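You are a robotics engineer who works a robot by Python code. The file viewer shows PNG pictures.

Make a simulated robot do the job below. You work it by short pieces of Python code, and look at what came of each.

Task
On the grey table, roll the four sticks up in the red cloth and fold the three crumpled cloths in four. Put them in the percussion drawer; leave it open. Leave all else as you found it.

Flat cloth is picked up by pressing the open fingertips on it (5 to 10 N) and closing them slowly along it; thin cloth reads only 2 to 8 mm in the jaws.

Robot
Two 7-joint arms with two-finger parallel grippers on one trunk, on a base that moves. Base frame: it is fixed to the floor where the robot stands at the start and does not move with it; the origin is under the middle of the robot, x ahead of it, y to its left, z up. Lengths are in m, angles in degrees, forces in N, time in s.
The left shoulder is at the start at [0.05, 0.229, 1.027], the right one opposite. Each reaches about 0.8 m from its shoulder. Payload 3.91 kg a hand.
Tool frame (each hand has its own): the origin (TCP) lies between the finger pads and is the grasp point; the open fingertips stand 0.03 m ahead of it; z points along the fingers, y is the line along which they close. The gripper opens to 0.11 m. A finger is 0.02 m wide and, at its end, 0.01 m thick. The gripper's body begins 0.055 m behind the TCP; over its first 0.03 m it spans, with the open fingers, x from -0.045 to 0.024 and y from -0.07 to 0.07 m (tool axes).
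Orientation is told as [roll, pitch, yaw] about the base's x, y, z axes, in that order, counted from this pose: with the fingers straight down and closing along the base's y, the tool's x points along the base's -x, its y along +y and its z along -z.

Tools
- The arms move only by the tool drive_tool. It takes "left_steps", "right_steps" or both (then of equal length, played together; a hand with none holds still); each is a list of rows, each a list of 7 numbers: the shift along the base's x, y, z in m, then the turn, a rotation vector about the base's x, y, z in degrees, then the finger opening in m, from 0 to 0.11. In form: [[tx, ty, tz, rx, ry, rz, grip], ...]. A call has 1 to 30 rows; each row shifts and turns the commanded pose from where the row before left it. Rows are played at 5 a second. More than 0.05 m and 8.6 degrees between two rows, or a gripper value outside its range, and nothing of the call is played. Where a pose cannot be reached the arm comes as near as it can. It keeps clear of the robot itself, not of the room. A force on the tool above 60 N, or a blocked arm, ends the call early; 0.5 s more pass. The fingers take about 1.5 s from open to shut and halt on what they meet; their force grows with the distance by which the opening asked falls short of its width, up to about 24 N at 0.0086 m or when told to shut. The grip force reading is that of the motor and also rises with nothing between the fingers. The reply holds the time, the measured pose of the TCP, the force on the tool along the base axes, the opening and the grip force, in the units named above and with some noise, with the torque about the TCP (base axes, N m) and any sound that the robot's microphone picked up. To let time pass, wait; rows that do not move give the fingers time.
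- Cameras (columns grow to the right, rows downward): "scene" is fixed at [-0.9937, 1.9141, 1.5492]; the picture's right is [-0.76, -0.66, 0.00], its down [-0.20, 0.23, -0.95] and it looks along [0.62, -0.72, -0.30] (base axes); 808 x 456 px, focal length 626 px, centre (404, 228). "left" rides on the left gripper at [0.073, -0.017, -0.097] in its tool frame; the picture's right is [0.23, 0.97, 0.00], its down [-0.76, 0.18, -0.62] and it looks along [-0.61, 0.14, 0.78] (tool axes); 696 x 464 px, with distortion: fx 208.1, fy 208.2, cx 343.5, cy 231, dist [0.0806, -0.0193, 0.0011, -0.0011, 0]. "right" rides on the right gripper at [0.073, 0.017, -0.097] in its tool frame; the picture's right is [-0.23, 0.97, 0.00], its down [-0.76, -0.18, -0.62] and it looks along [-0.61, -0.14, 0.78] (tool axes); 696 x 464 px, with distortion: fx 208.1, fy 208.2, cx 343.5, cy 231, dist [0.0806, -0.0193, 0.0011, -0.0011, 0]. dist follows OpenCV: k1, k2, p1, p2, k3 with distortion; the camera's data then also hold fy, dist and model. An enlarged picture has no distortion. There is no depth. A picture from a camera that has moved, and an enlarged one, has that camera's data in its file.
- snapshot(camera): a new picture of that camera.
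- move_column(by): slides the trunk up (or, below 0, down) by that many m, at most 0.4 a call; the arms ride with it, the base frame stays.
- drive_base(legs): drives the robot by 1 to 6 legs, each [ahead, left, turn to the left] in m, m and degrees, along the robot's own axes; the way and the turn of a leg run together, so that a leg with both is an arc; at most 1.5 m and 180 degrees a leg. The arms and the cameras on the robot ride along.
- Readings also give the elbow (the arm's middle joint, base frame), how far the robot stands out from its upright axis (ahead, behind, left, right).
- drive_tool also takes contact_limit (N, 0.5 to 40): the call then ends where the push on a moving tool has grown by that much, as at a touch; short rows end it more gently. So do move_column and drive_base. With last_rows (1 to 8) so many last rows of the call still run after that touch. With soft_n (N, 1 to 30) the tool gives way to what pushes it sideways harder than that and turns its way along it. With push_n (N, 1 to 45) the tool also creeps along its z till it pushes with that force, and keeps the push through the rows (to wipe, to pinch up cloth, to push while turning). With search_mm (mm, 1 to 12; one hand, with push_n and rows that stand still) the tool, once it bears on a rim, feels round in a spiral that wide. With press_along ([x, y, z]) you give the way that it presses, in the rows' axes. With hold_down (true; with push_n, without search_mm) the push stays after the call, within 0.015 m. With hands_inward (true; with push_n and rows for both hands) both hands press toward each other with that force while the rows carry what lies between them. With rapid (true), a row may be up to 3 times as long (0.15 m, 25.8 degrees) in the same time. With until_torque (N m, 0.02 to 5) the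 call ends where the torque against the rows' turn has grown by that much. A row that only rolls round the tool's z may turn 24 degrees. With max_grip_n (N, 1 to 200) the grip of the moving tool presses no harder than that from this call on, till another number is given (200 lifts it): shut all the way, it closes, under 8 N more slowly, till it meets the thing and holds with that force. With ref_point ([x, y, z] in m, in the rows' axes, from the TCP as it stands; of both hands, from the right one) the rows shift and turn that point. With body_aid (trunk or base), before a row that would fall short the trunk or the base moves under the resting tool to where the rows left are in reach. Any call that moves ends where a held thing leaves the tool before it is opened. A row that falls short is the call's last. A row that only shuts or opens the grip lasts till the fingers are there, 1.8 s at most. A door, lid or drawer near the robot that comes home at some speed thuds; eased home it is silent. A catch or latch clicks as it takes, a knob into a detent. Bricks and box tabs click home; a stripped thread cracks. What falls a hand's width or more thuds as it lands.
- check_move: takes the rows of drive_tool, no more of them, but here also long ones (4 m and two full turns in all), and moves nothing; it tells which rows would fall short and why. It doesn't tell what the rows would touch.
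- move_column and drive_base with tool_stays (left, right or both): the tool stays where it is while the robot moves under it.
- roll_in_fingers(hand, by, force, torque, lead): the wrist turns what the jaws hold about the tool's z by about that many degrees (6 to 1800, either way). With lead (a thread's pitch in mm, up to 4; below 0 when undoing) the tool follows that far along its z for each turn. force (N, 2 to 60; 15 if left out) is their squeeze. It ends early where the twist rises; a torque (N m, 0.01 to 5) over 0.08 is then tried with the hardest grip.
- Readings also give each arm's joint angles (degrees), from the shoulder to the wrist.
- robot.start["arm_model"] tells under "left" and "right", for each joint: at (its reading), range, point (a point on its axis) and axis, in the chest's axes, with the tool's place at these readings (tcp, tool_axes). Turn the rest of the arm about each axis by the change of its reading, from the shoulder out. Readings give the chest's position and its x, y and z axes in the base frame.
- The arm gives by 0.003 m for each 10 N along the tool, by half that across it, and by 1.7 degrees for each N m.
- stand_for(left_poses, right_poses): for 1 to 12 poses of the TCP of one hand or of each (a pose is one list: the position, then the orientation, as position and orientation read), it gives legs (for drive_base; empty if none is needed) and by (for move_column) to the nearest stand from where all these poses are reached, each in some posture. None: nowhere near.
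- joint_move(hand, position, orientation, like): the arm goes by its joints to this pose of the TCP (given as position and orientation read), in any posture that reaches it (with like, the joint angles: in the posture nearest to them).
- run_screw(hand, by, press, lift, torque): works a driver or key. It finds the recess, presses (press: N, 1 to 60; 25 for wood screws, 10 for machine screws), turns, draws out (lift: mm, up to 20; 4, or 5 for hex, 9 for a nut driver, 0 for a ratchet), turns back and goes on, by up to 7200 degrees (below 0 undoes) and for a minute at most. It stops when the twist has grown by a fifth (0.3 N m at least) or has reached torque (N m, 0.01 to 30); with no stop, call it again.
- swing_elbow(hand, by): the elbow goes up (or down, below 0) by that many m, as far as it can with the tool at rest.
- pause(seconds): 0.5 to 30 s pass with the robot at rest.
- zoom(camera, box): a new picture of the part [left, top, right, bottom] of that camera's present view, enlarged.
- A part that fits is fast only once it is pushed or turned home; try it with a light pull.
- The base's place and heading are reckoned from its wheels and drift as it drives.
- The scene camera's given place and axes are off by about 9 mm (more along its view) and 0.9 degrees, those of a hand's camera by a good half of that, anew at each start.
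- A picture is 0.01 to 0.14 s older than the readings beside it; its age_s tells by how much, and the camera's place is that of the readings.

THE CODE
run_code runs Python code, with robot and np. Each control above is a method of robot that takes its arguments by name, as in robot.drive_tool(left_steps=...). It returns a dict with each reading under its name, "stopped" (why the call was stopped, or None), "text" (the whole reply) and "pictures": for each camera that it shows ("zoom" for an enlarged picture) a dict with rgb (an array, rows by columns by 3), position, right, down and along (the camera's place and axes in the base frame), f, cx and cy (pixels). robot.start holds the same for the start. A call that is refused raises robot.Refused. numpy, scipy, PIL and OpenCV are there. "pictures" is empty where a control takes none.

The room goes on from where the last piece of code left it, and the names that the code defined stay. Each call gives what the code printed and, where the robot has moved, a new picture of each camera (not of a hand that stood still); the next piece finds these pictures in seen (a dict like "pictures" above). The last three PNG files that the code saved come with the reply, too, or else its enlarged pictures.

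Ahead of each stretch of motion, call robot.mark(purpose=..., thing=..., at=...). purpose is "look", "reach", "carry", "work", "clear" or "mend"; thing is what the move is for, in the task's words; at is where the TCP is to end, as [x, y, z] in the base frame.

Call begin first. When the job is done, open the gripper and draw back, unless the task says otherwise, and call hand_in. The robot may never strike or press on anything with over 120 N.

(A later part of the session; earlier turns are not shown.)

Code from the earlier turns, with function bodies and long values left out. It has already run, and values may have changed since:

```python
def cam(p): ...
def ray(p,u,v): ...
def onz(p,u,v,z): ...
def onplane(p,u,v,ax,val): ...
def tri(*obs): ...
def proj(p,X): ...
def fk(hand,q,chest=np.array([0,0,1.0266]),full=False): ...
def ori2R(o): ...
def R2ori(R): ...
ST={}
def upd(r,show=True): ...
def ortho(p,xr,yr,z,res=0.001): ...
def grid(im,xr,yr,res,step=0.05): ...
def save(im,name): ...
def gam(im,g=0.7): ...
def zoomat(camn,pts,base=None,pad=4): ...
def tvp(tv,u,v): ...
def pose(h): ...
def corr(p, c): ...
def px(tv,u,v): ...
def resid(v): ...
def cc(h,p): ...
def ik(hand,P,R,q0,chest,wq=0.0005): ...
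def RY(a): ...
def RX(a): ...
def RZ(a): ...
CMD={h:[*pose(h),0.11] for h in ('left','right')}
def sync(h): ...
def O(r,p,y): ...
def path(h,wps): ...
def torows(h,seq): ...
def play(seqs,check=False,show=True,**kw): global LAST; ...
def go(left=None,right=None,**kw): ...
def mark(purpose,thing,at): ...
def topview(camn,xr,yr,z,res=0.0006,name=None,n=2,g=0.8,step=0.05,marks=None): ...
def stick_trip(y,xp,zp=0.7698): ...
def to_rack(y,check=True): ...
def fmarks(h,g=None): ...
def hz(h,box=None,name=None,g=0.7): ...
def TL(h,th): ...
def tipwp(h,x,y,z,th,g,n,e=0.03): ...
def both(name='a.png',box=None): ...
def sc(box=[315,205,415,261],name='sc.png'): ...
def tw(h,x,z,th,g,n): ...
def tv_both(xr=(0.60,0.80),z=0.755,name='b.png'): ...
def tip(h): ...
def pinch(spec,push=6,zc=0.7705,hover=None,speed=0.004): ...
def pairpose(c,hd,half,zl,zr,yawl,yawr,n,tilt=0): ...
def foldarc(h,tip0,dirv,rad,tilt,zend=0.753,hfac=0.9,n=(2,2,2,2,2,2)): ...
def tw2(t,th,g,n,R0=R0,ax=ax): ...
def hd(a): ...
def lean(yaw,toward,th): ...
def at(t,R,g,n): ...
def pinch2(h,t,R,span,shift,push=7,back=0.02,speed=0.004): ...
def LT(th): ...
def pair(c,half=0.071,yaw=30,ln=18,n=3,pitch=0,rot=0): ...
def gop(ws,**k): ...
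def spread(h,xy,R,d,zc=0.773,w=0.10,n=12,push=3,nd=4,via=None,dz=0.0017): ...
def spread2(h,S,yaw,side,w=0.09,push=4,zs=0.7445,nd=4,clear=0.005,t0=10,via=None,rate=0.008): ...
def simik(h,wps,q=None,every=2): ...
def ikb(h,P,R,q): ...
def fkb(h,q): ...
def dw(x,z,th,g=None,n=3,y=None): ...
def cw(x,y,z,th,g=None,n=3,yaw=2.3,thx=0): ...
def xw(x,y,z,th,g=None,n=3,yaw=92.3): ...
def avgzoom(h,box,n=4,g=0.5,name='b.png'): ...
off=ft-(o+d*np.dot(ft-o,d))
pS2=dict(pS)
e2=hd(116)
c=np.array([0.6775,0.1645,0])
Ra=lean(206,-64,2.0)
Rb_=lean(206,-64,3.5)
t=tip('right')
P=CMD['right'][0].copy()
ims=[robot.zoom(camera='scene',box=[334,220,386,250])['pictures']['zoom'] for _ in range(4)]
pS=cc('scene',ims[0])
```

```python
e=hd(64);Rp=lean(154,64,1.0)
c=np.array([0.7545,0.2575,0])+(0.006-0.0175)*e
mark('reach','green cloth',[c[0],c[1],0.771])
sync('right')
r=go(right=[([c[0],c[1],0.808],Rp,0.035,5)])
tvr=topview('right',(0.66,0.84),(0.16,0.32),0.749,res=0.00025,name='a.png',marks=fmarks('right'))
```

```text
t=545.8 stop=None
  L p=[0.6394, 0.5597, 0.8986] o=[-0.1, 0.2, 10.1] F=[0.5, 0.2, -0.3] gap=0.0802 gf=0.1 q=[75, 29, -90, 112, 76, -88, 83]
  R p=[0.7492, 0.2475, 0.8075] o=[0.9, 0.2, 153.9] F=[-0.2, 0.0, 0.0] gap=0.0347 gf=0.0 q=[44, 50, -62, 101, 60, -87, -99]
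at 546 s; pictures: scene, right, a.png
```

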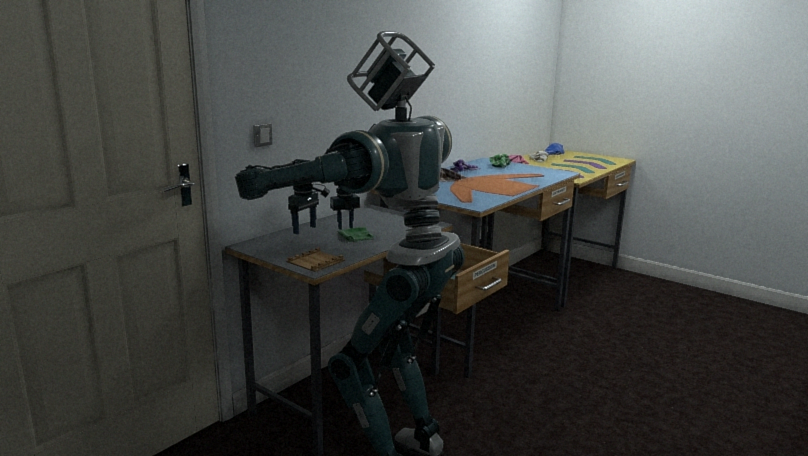

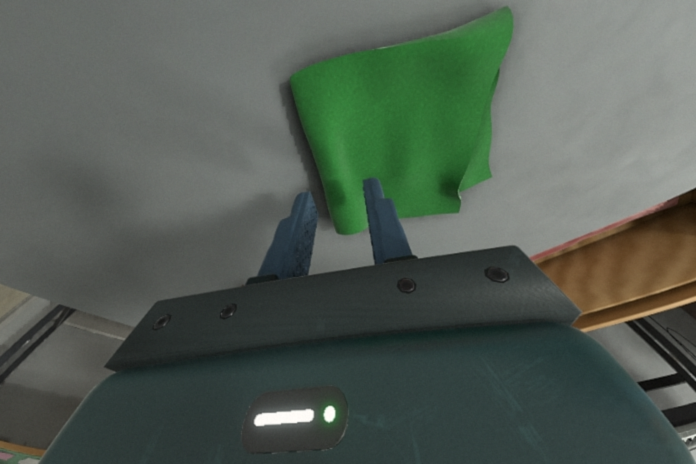

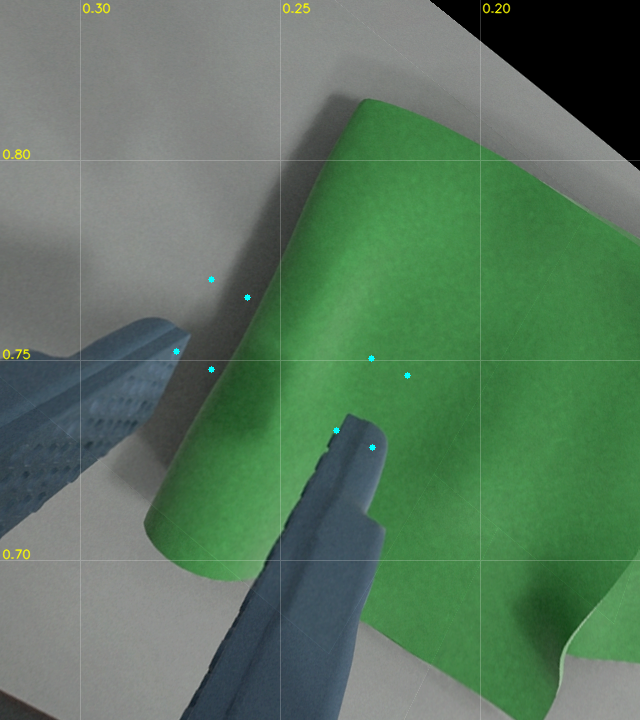

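```python
c=np.array([0.7492,0.2475,0])+0.005*hd(-27)+0.001*e
sync('right')
go(right=[([c[0],c[1],0.785],None,None,2),([c[0],c[1],0.7718],None,None,2)],show=False)
go(right=[(None,None,None,2)],push_n=4,show=False);sync('right');print(ST['right_position'],ST['right_contact_force'])
r=go(right=[(CMD['right'][0]-0.008*e,None,0.0,7),(None,None,0.0,1)],push_n=4)
sync('right')
z=hz('right',[200,0,560,250],'b.png')
ims=[robot.zoom(camera='scene',box=[330,218,386,250])['pictures']['zoom'] for _ in range(3)]
save(gam(np.mean([i['rgb'].astype(float) for i in ims],0).astype(np.uint8),0.55),'c.png')
```

```text
[0.7541, 0.2459, 0.7706] [-1.0, -0.5, 3.7]
t=550.1 stop=None
  L p=[0.6392, 0.5598, 0.8987] o=[-0.1, 0.2, 10.1] F=[0.5, 0.2, -0.4] gap=0.0802 gf=0.1 q=[75, 29, -90, 112, 76, -88, 83]
  R p=[0.7505, 0.2389, 0.7704] o=[0.6, 0.3, 154.0] F=[0.5, 0.8, 3.7] gap=0.0043 gf=7.2 q=[41, 49, -63, 96, 58, -82, -102]
at 552 s; pictures: scene, right, b.png, c.png
```

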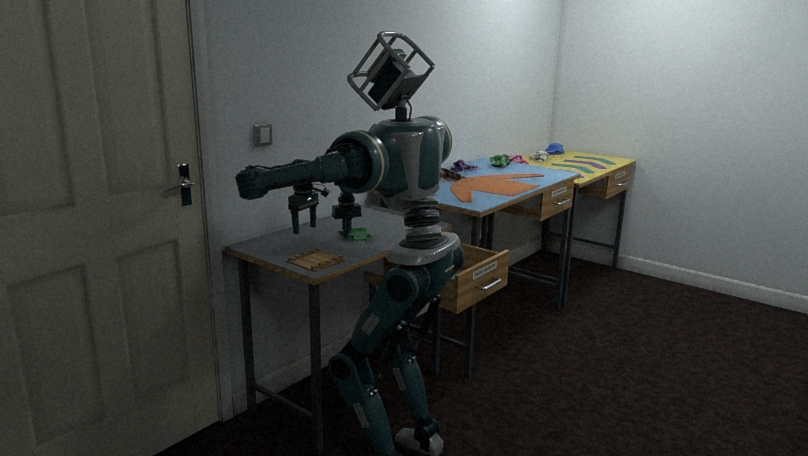

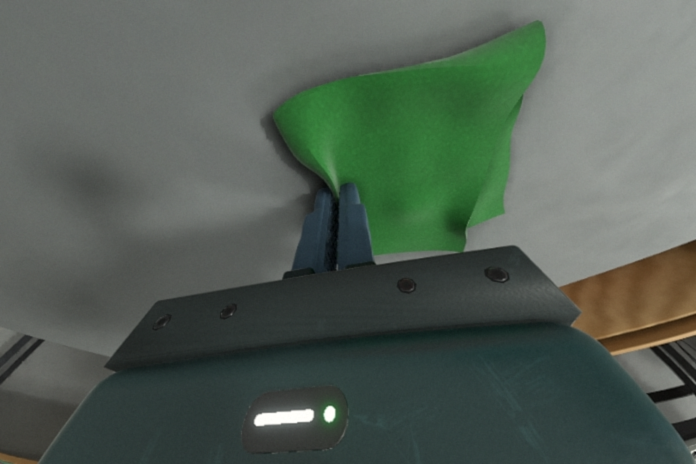

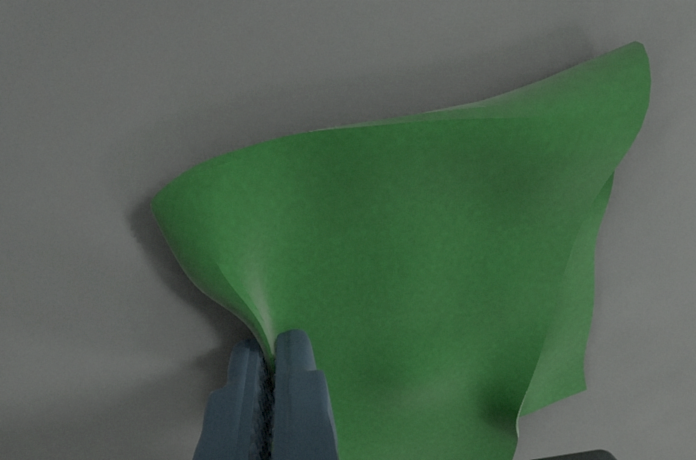

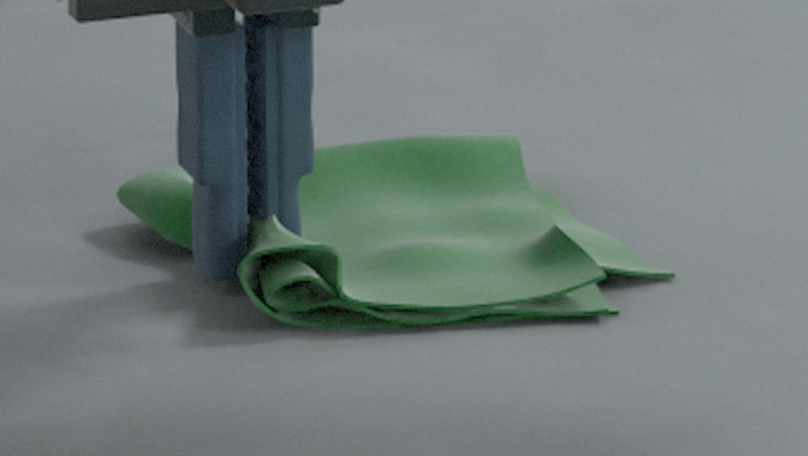

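```python
mark('carry','green cloth',[0.435,0.075,0.62])
P=CMD['right'][0].copy()
r=go(right=[(P+[0,0,0.025]-0.003*e,None,None,3),(P+[0,0,0.11]-0.05*e,O(0,0,140),None,6)])
z=hz('right',[200,0,560,250],'b.png')
ims=[robot.zoom(camera='scene',box=[330,190,410,250])['pictures']['zoom'] for _ in range(3)]
save(gam(np.mean([i['rgb'].astype(float) for i in ims],0).astype(np.uint8),0.55),'c.png')
z=hz('left',[0,20,200,200],'a.png')
```

```text
t=554.1 stop=None
  L p=[0.6393, 0.5597, 0.8986] o=[-0.1, 0.2, 10.1] F=[0.4, 0.2, -0.3] gap=0.0802 gf=0.0 q=[75, 29, -90, 112, 76, -88, 83]
  R p=[0.7279, 0.1932, 0.8796] o=[0.3, 0.1, 140.2] F=[-0.3, 0.0, -0.2] gap=0.0042 gf=6.8 q=[44, 63, -54, 112, 70, -91, -88]
at 555 s; pictures: scene, right, b.png, c.png, a.png
```

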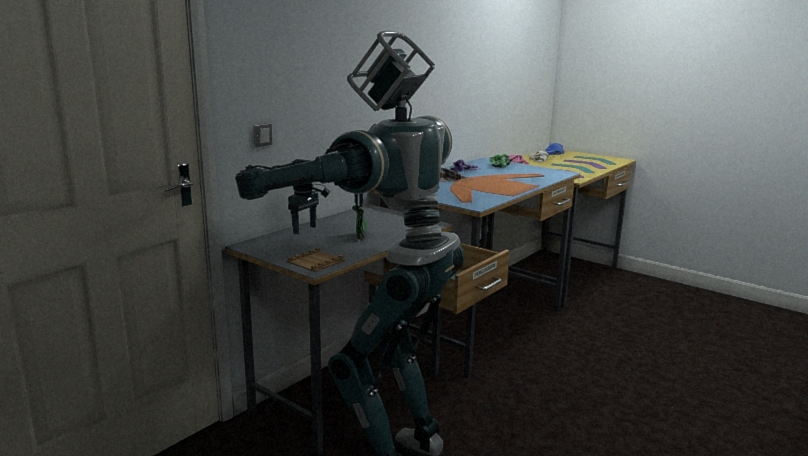

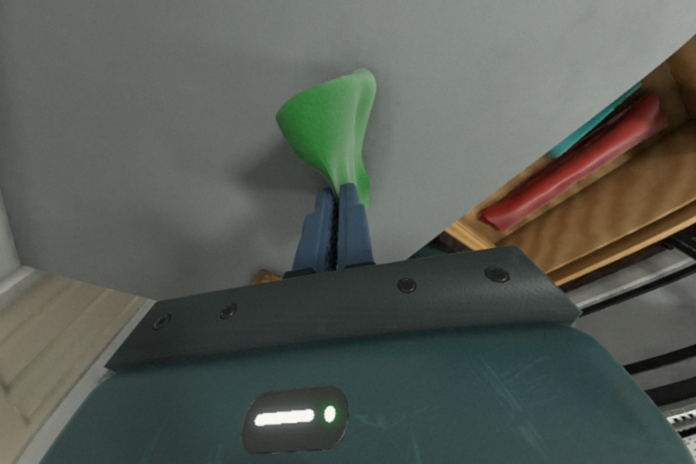

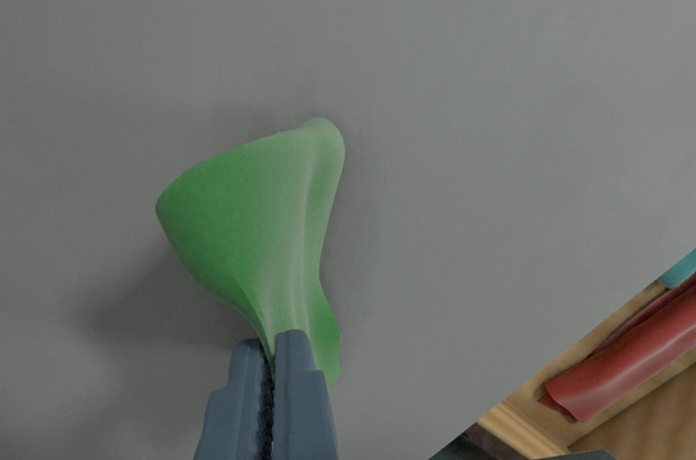

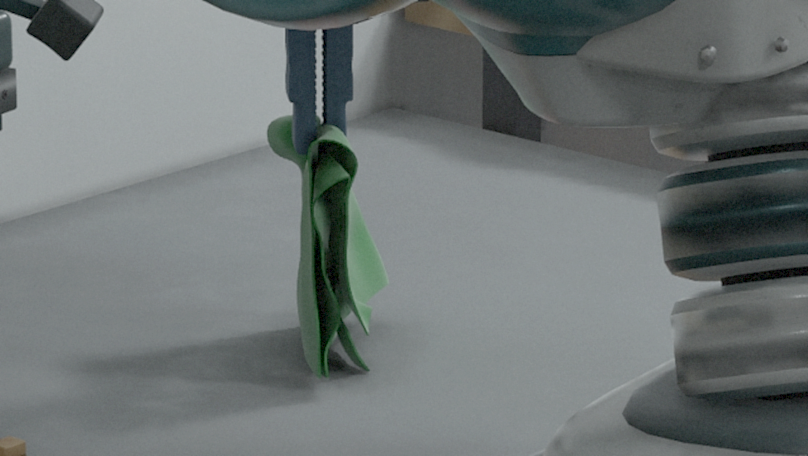

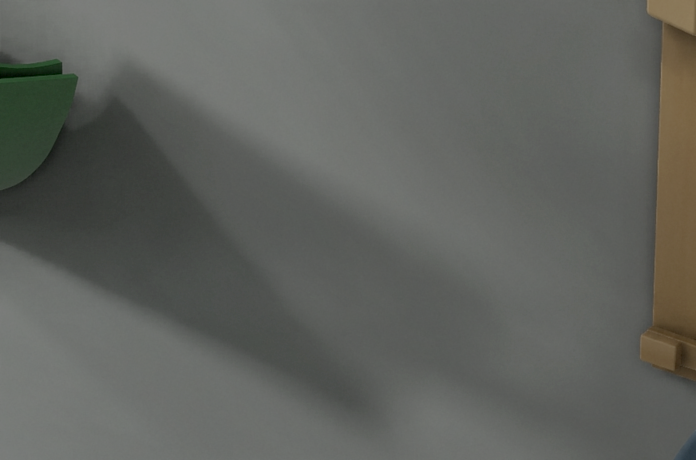

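```python
w=[cw(0.68,0.13,0.866,0,n=4,yaw=110),cw(0.59,0.05,0.868,0,n=4,yaw=77),cw(0.49,0.025,0.86,-3,n=4,yaw=45),cw(0.44,0.07,0.80,-14,n=4,yaw=15),cw(0.433,0.15,0.712,-33,n=4)]
w2=[cw(0.433,0.137,0.682,-35,n=2),cw(0.432,0.10,0.662,-33,n=2),cw(0.431,0.062,0.638,-30,n=2),cw(0.431,0.045,0.616,-27,n=2),cw(0.432,0.066,0.597,-27,n=3)]
q=simik('right',w+w2);rr=go(right=w+w2[:4],check=True)
```

```text
2 [0.709 0.164 0.891] [ 40.  71. -51. 117.  73. -88. -74.] dq 7 
4 [0.68  0.13  0.896] [ 36.  82. -51. 122.  77. -81. -61.] dq 6 
6 [0.639 0.086 0.897] [ 33.  97. -56. 127.  81. -69. -50.] dq 8 
8 [0.59  0.05  0.898] [ 33. 110. -65. 132.  83. -56. -39.] dq 6 
10 [0.537 0.032 0.896] [ 33. 120. -75. 136.  83. -47. -29.] dq 5 
12 [0.491 0.024 0.89 ] [ 34. 126. -85. 139.  82. -40. -18.] dq 6 
14 [0.46  0.037 0.867] [ 34. 125. -94. 138.  82. -33.  -8.] dq 6 
16 [0.442 0.063 0.829] [  36.  118. -104.  136.   77.  -26.   10.] dq 9 
18 [0.436 0.105 0.783] [  36.  105. -111.  130.   80.  -15.   12.] dq 7 
20 [0.434 0.134 0.737] [  65.   95. -146.  120.  131.   -8.  -33.] dq 41 
22 [0.434 0.12  0.707] [-52.  86. -31. 111. 163. -12. -65.] dq 115 
24 [0.433 0.084 0.687] [-52.  84. -30. 104. 163. -16. -67.] dq 4 
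26 [0.432 0.047 0.664] [-48.  81. -33.  96. 158. -19. -65.] dq 4 
28 [0.432 0.031 0.643] [-41.  78. -39.  91. 151. -19. -59.] dq 3 
30 [0.432 0.04  0.629] [-36.  75. -43.  89. 146. -19. -55.] dq 3 
right rows 28 max step 0.034 8.3
every row is in reach
at 555 s; pictures: scene
```

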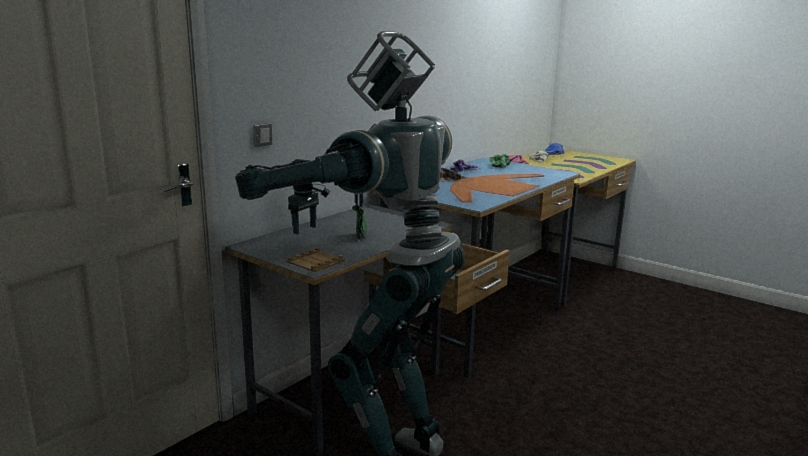

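```python
w=[cw(0.68,0.13,0.866,0,n=4,yaw=110),cw(0.59,0.05,0.868,0,n=4,yaw=77),cw(0.49,0.025,0.86,0,n=4,yaw=45),cw(0.44,0.07,0.80,-5,n=4,yaw=15),cw(0.433,0.155,0.712,-16,n=4)]
w2=[cw(0.433,0.142,0.684,-17,n=2),cw(0.432,0.103,0.663,-15,n=2),cw(0.431,0.064,0.638,-13,n=2),cw(0.431,0.047,0.614,-12,n=2),cw(0.432,0.066,0.594,-14,n=3)]
q=simik('right',w+w2);rr=go(right=w+w2[:4],check=True)
```

```text
2 [0.709 0.164 0.891] [ 40.  71. -51. 117.  73. -88. -74.] dq 7 
4 [0.68  0.13  0.896] [ 36.  82. -51. 122.  77. -81. -61.] dq 6 
6 [0.639 0.086 0.897] [ 33.  97. -56. 127.  81. -69. -50.] dq 8 
8 [0.59  0.05  0.898] [ 33. 110. -65. 132.  83. -56. -39.] dq 6 
10 [0.536 0.033 0.896] [ 33. 120. -76. 137.  80. -46. -26.] dq 6 
12 [0.49  0.025 0.89 ] [ 35. 127. -86. 141.  74. -39. -12.] dq 8 
14 [0.459 0.039 0.867] [ 38. 125. -98. 143.  65. -37.   7.] dq 11 
16 [0.441 0.067 0.83 ] [  47.  118. -113.  142.   51.  -37.   32.] dq 13 
18 [0.435 0.114 0.785] [  55.  105. -128.  139.   36.  -34.   55.] dq 14 
20 [0.433 0.147 0.741] [  56.   91. -136.  132.   17.  -26.   85.] dq 14 
22 [0.433 0.133 0.713] [  53.   87. -136.  125.   10.  -20.   93.] dq 4 
24 [0.432 0.095 0.692] [  51.   87. -137.  118.    7.  -15.   94.] dq 4 
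26 [0.431 0.057 0.667] [  45.   85. -133.  110.   -2.  -11.  104.] dq 6 
28 [0.431 0.041 0.643] [  34.   81. -124.  103.  -12.   -9.  115.] dq 5 
30 [0.432 0.048 0.628] [  27.   79. -117.  100.  -18.   -8.  120.] dq 3 
right rows 28 max step 0.036 8.3
every row is in reach
at 555 s; pictures: scene
```

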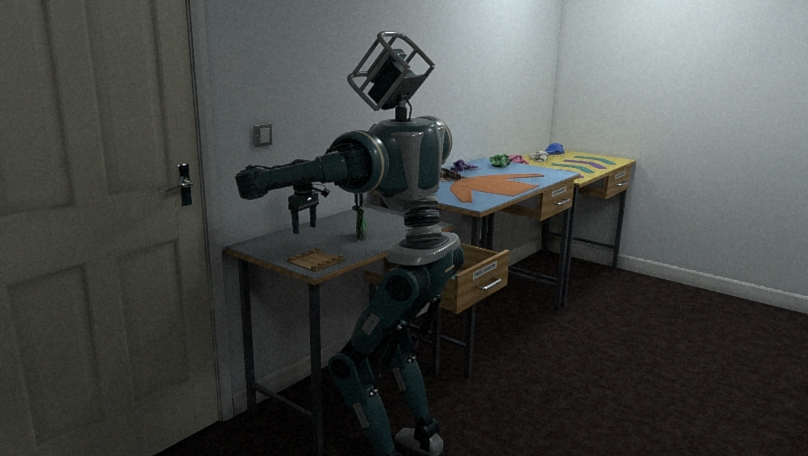

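```python
w=[cw(0.68,0.125,0.866,0,n=4,yaw=110),cw(0.59,0.04,0.868,0,n=4,yaw=77),cw(0.485,0.005,0.858,0,n=4,yaw=45),cw(0.44,0.055,0.795,-6,n=4,yaw=15),cw(0.433,0.155,0.715,-16,n=5)]
r=go(right=w)
z=hz('right',[200,0,560,250],'b.png')
```

```text
t=559.8 stop=None
  L p=[0.6395, 0.5598, 0.8984] o=[-0.1, 0.2, 10.1] F=[0.2, -0.2, -0.3] gap=0.0802 gf=0.0 q=[75, 29, -90, 112, 76, -88, 83]
  R p=[0.4328, 0.1463, 0.7419] o=[16.2, -0.2, 2.4] F=[-0.3, 0.0, -0.2] gap=0.0040 gf=6.6 q=[46, 91, -127, 132, 17, -26, 84]
  off right [-0.5 -0.4 -1.9] 0.3
at 561 s; pictures: scene, right, b.png
```

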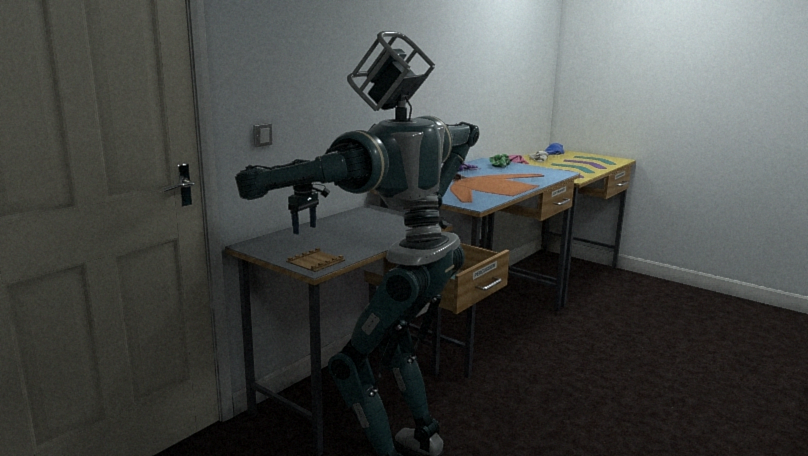

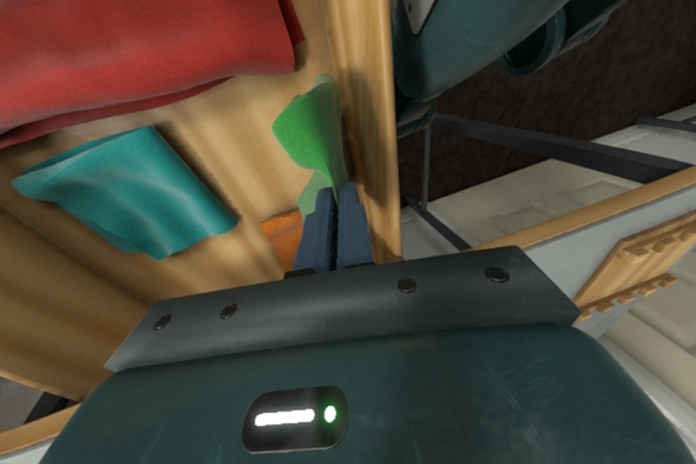

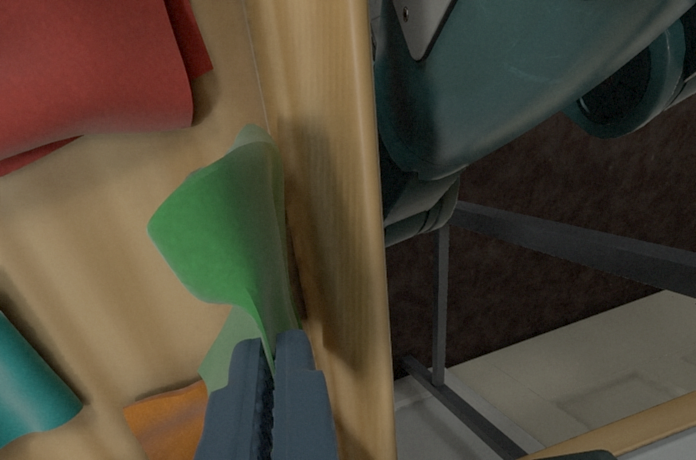

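```python
w2=[cw(0.432,0.143,0.688,-17,n=2),cw(0.431,0.105,0.667,-15,n=2),cw(0.43,0.066,0.642,-13,n=2),cw(0.43,0.05,0.618,-12,n=2),cw(0.431,0.066,0.596,-14,n=3)]
r=go(right=w2)
z=hz('right',[200,0,560,250],'b.png')
tvd=topview('right',(0.33,0.56),(0.0,0.22),0.584,res=0.0004,name='a.png',marks=fmarks('right'))
```

```text
t=564.8 stop=None
  L p=[0.6396, 0.5599, 0.8984] o=[-0.1, 0.2, 10.1] F=[0.3, -0.2, -0.1] gap=0.0802 gf=0.0 q=[75, 29, -90, 112, 76, -88, 83]
  R p=[0.4306, 0.0583, 0.6234] o=[14.1, 0.0, 2.1] F=[-0.1, -0.2, 1.0] gap=0.0040 gf=6.2 q=[22, 78, -111, 100, -13, -8, 115]
  off right [-0.7 -0.4 -1.7] 0.2
at 565 s; pictures: scene, right, b.png, a.png
```

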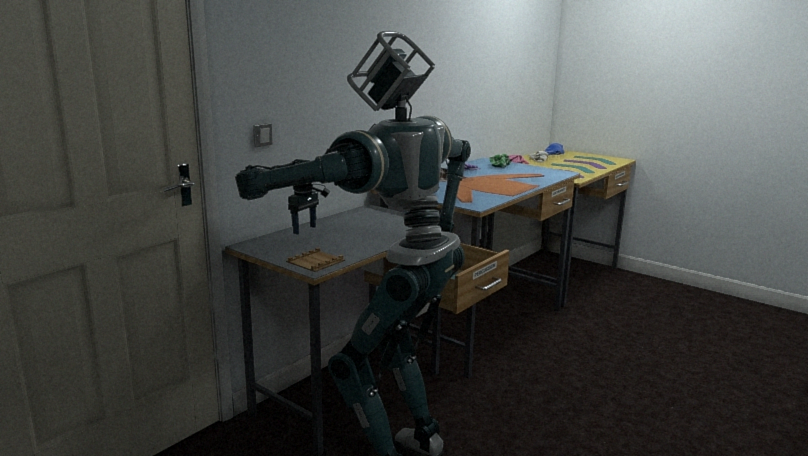

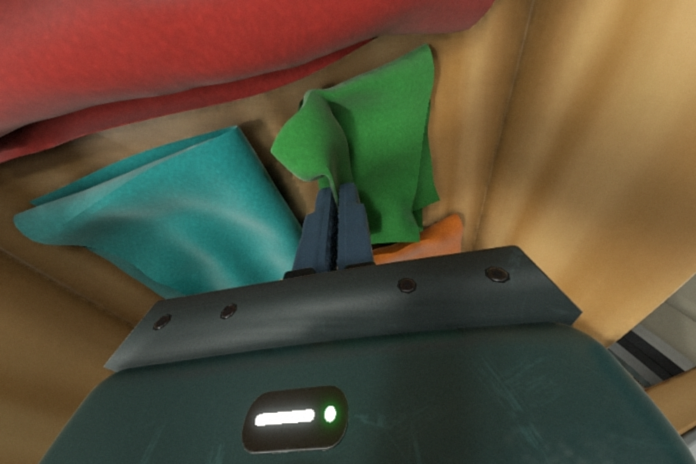

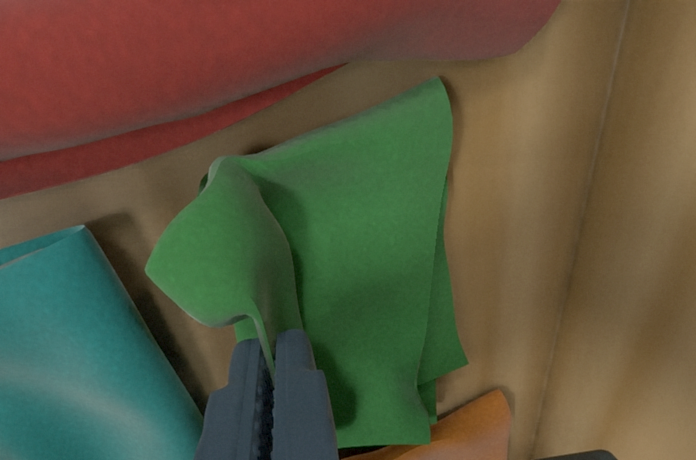

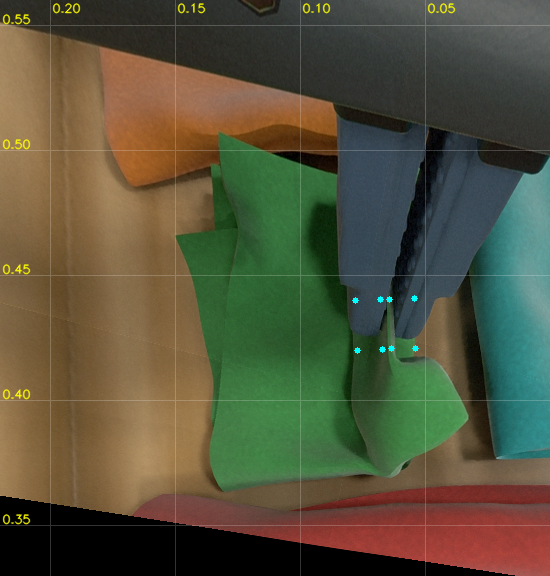

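```python
r=go(right=[cw(0.429,0.044,0.607,-16,n=3)],show=False)
mark('clear','green cloth',[0.43,0.06,0.72])
r=go(right=[cw(0.429,0.044,0.607,-14,0.026,n=3),cw(0.429,0.042,0.645,-8,0.03,n=3),cw(0.44,0.075,0.70,0,0.04,n=3)])
z=hz('right',[200,20,560,270],'b.png')
tvd=topview('right',(0.33,0.60),(-0.02,0.22),0.584,res=0.0004,name='a.png',marks=fmarks('right'))
```

```text
t=568.1 stop=None
  L p=[0.6396, 0.5597, 0.8984] o=[-0.1, 0.2, 10.1] F=[0.3, -0.1, -0.1] gap=0.0802 gf=0.1 q=[75, 29, -90, 112, 76, -88, 83]
  R p=[0.4398, 0.0741, 0.7293] o=[0.4, 0.2, 2.3] F=[-0.3, 0.0, -0.2] gap=0.0401 gf=0.0 q=[41, 93, -120, 129, 18, -37, 82]
at 568 s; pictures: scene, right, b.png, a.png
```

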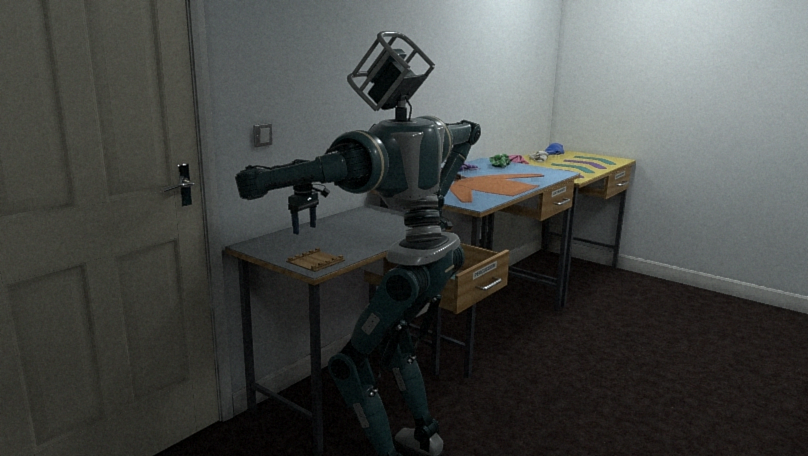

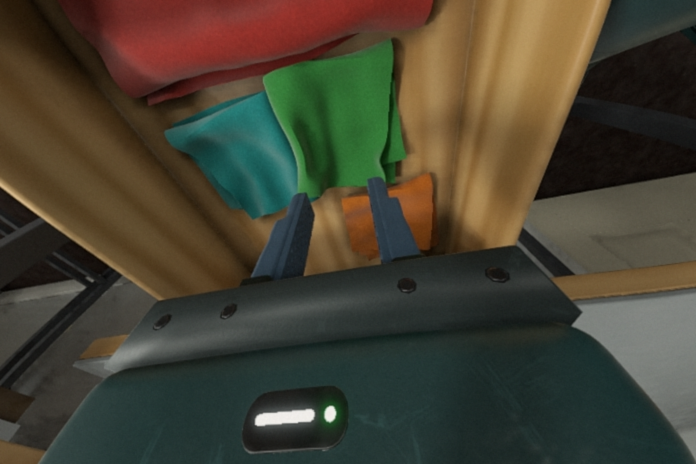

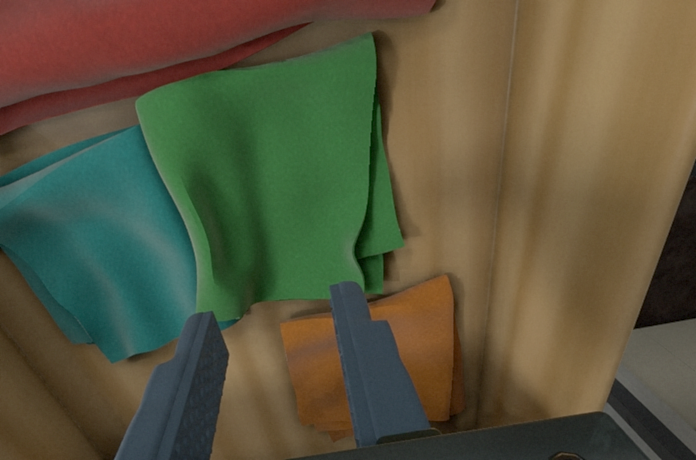

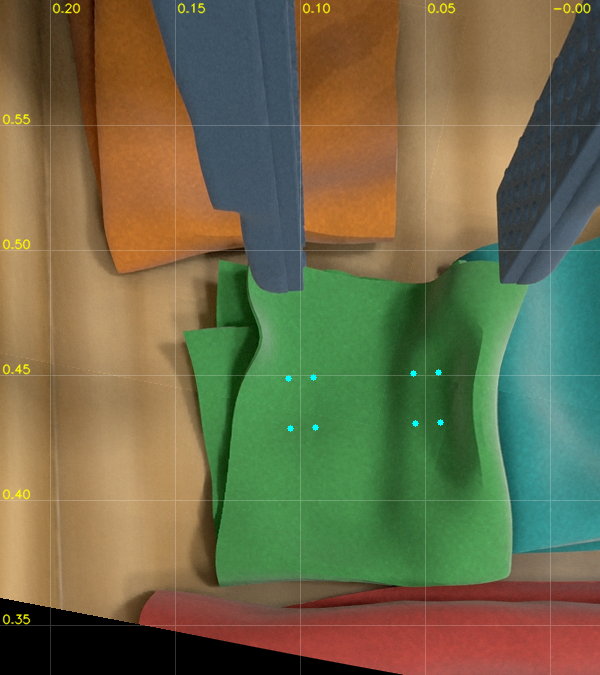

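```python
mark('work','green cloth',[0.432,0.112,0.613])
sync('right');Rv=O(0,0,2.3)
go(right=[([0.432,0.08,0.65],Rv,0.02,3),([0.432,0.08,0.618],None,None,3)],show=False)
for k in range(5):
    go(right=[(None,None,None,2)],push_n=3,show=False);sync('right');print(ST['right_position'],ST['right_contact_force'])
    if ST['right_contact_force'][2]>2: break
r=go(right=[(CMD['right'][0]+[0,0.016,0],None,None,4)],push_n=3);sync('right')
z=hz('right',[200,20,560,270],'b.png')
tvd=topview('right',(0.33,0.60),(-0.02,0.22),0.584,res=0.0004,name='a.png',marks=fmarks('right'))
```

```text
[0.432, 0.0799, 0.6153] [-0.5, 0.1, 0.0]
[0.432, 0.0797, 0.6138] [-0.3, 0.2, 0.0]
[0.432, 0.0798, 0.6122] [-0.3, 0.2, 0.2]
[0.4321, 0.0795, 0.6108] [-0.4, 0.1, 0.1]
[0.4319, 0.0795, 0.6087] [-0.3, 0.2, 0.2]
t=574.7 stop=None
  L p=[0.6396, 0.5599, 0.8983] o=[-0.1, 0.2, 10.1] F=[0.2, 0.2, -0.2] gap=0.0802 gf=0.0 q=[75, 29, -90, 112, 76, -88, 83]
  R p=[0.4318, 0.0957, 0.6071] o=[0.1, -0.1, 2.3] F=[-0.4, -0.6, 2.6] gap=0.0196 gf=0.1 q=[29, 68, -119, 106, 4, -35, 105]
  off right [-0.1  0.2 -1.6] 0.0
at 575 s; pictures: scene, right, b.png, a.png
```

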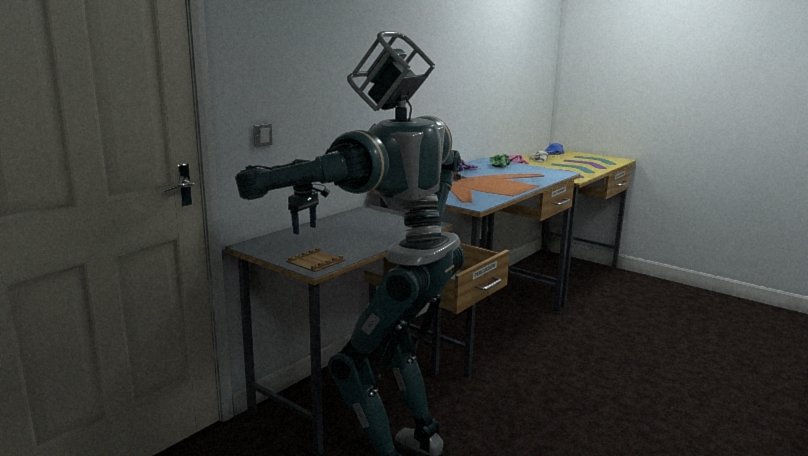

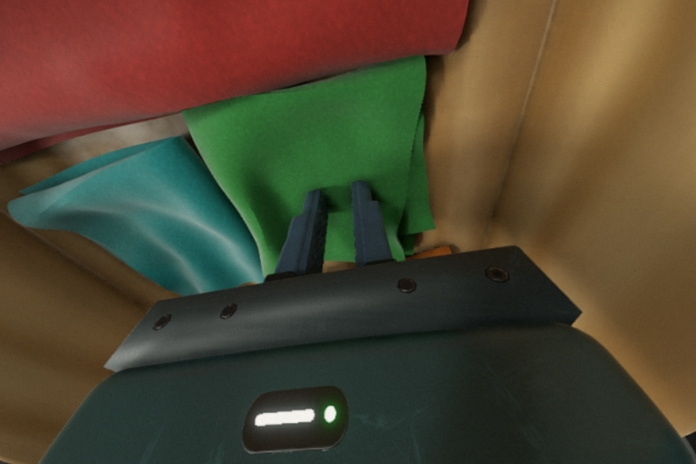

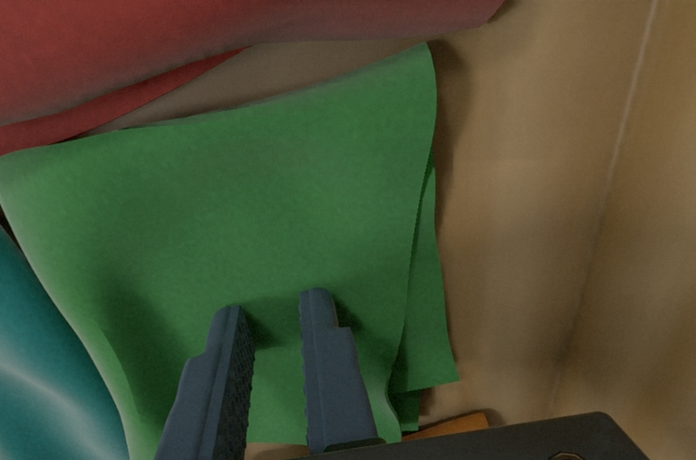

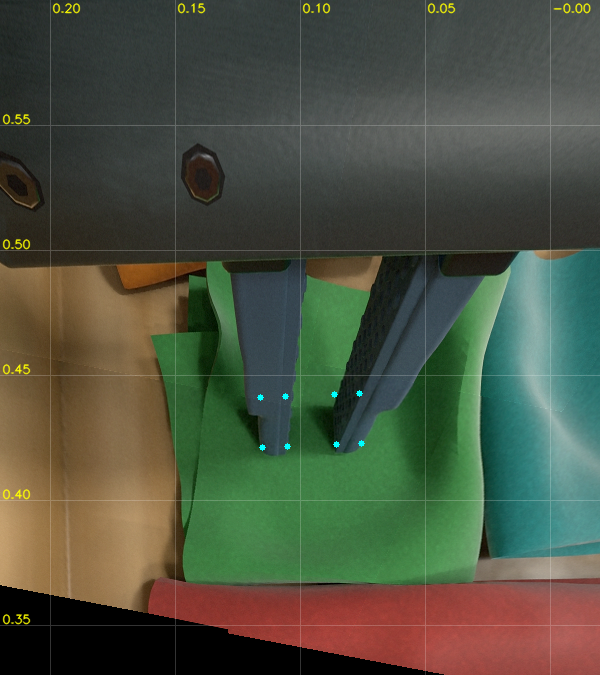

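```python
r=go(right=[(CMD['right'][0]+[0,0.021,0],None,None,5)],push_n=3);sync('right')
r=go(right=[(CMD['right'][0]+[0,0,0.03],None,None,2),([0.445,0.095,0.675],None,None,3)])
z=hz('right',[200,20,560,270],'b.png')
tvd=topview('right',(0.33,0.60),(-0.02,0.22),0.58,res=0.0004,name='a.png',marks=fmarks('right'))
```

```text
t=577.0 stop=None
  L p=[0.6396, 0.5599, 0.8984] o=[-0.1, 0.2, 10.1] F=[0.3, 0.1, -0.3] gap=0.0802 gf=0.1 q=[75, 29, -90, 112, 76, -88, 83]
  R p=[0.4321, 0.1171, 0.6071] o=[0.1, -0.1, 2.3] F=[-0.7, -1.0, 3.1] gap=0.0196 gf=0.1 q=[29, 66, -118, 107, 5, -38, 105]
t=578.4 stop=None
  L p=[0.6395, 0.5598, 0.8984] o=[-0.1, 0.2, 10.1] F=[0.4, 0.1, -0.2] gap=0.0802 gf=0.1 q=[75, 29, -90, 112, 76, -88, 83]
  R p=[0.4443, 0.0951, 0.6748] o=[0.1, -0.1, 2.3] F=[-0.4, 0.2, -0.2] gap=0.0197 gf=0.0 q=[35, 80, -118, 120, 12, -39, 94]
at 578 s; pictures: scene, right, b.png, a.png
```

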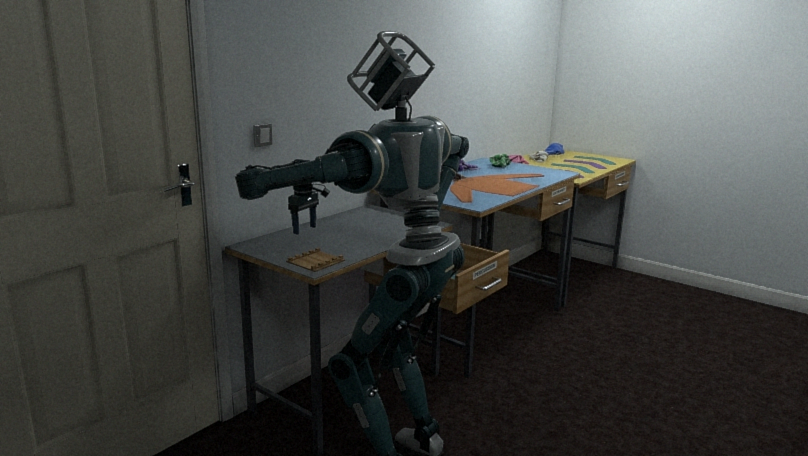

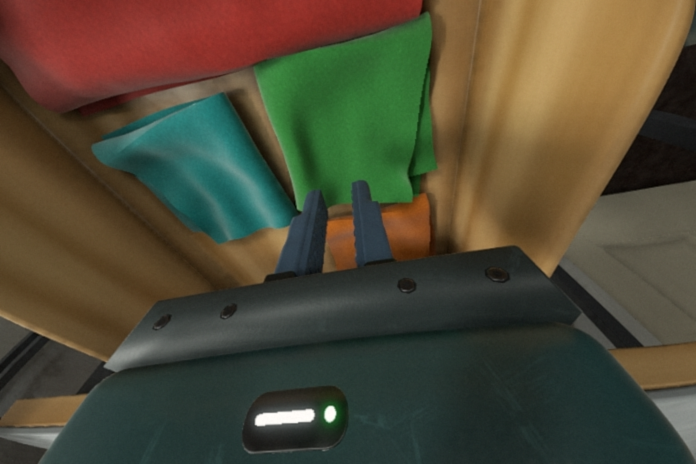

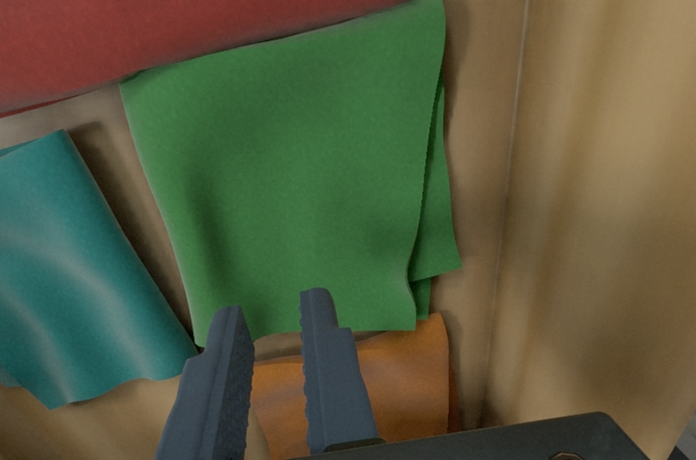

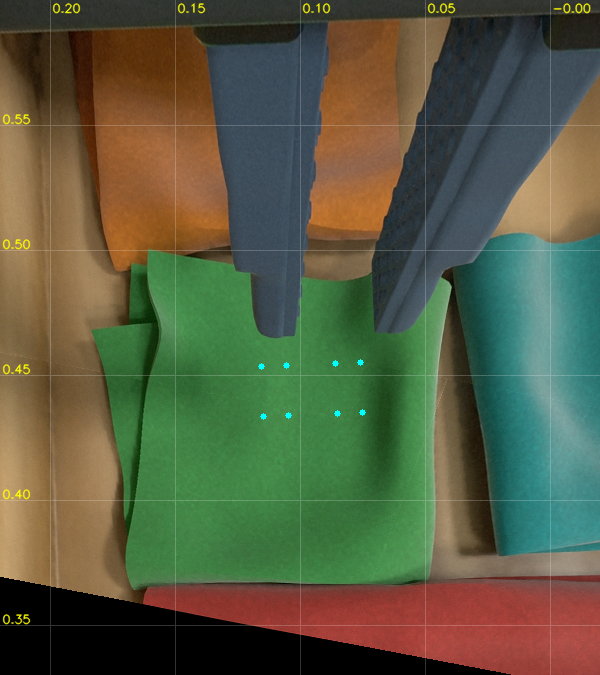

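```python
mark('clear','percussion drawer',[0.45,-0.01,0.86])
r=go(right=[([0.45,0.04,0.74],None,0.07,3),([0.462,0.02,0.775],O(0,0,2.3),0.11,3)])
tvd=topview('right',(0.22,0.68),(-0.17,0.23),0.58,res=0.0005,name='a.png',n=3,g=0.7)
z=hz('right',[130,0,520,260],'b.png')
```

```text
t=579.9 stop=None
  L p=[0.6396, 0.5598, 0.8983] o=[-0.1, 0.2, 10.1] F=[0.3, 0.1, -0.3] gap=0.0802 gf=0.0 q=[75, 29, -90, 112, 76, -88, 83]
  R p=[0.4618, 0.0207, 0.7748] o=[-0.2, -0.4, 2.3] F=[-0.4, 0.3, -0.1] gap=0.1100 gf=0.1 q=[37, 107, -108, 129, 39, -31, 58]
at 580 s; pictures: scene, right, a.png, b.png
```

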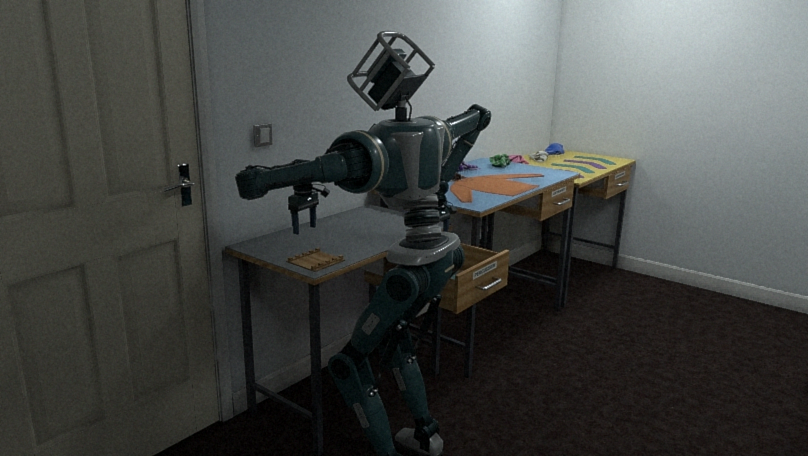

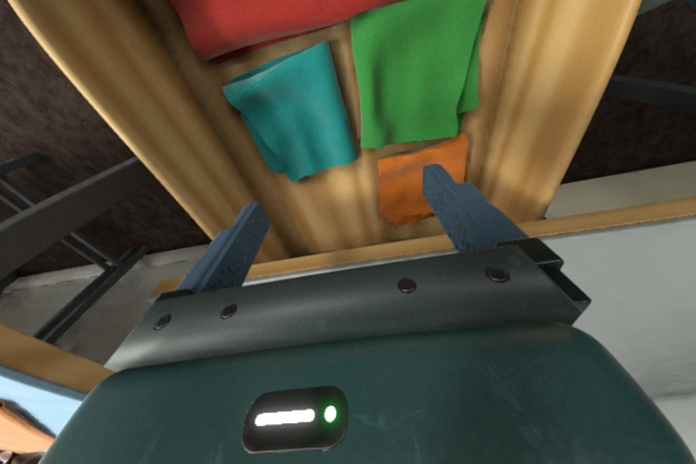

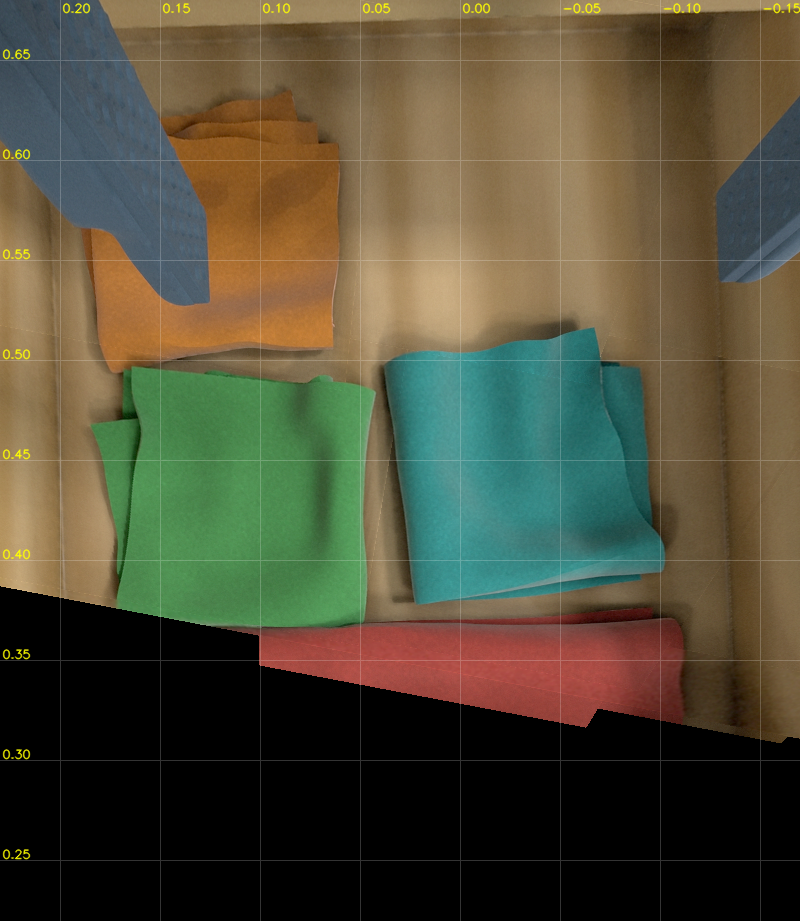

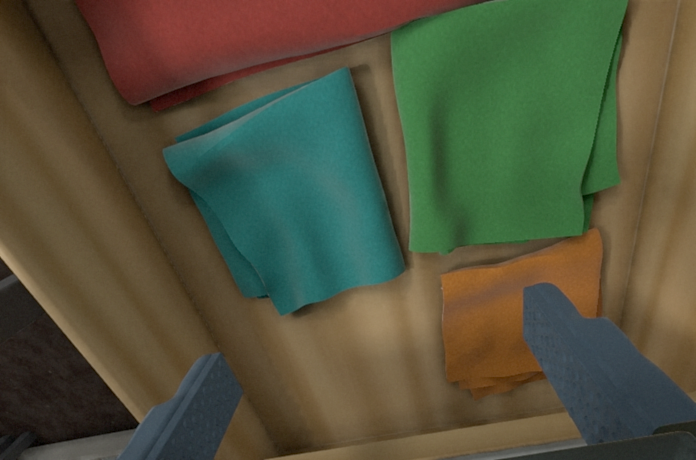

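```python
w=[([0.41,-0.03,0.855],O(0,0,2.3),0.11,5)]
rr=go(right=w,check=True)
if 'every row' in rr['text']: r=go(right=w)
tvd=topview('right',(0.20,0.66),(-0.17,0.23),0.585,res=0.0005,name='a.png',n=3,g=0.7)
_=sc([220,150,520,320],'c.png')
print(onz(cc('left',robot.snapshot(camera='left')['pictures']['left']),218,3,0.755))
tvl=topview('left',(0.50,0.80),(0.38,0.66),0.745,res=0.0006,name='b.png')
```

```text
right rows 5 max step 0.022 0.0
every row is in reach
t=581.5 stop=None
  L p=[0.6396, 0.5596, 0.8981] o=[-0.1, 0.3, 10.1] F=[0.1, 0.1, -0.7] gap=0.0802 gf=0.1 q=[75, 29, -90, 112, 76, -88, 83]
  R p=[0.4095, -0.0299, 0.8539] o=[-0.2, -0.5, 2.1] F=[-0.4, 0.4, -0.1] gap=0.1100 gf=0.0 q=[20, 128, -102, 134, 53, -13, 38]
[0.5814 0.4315 0.755 ]
at 581 s; pictures: scene, right, a.png, c.png, b.png
```

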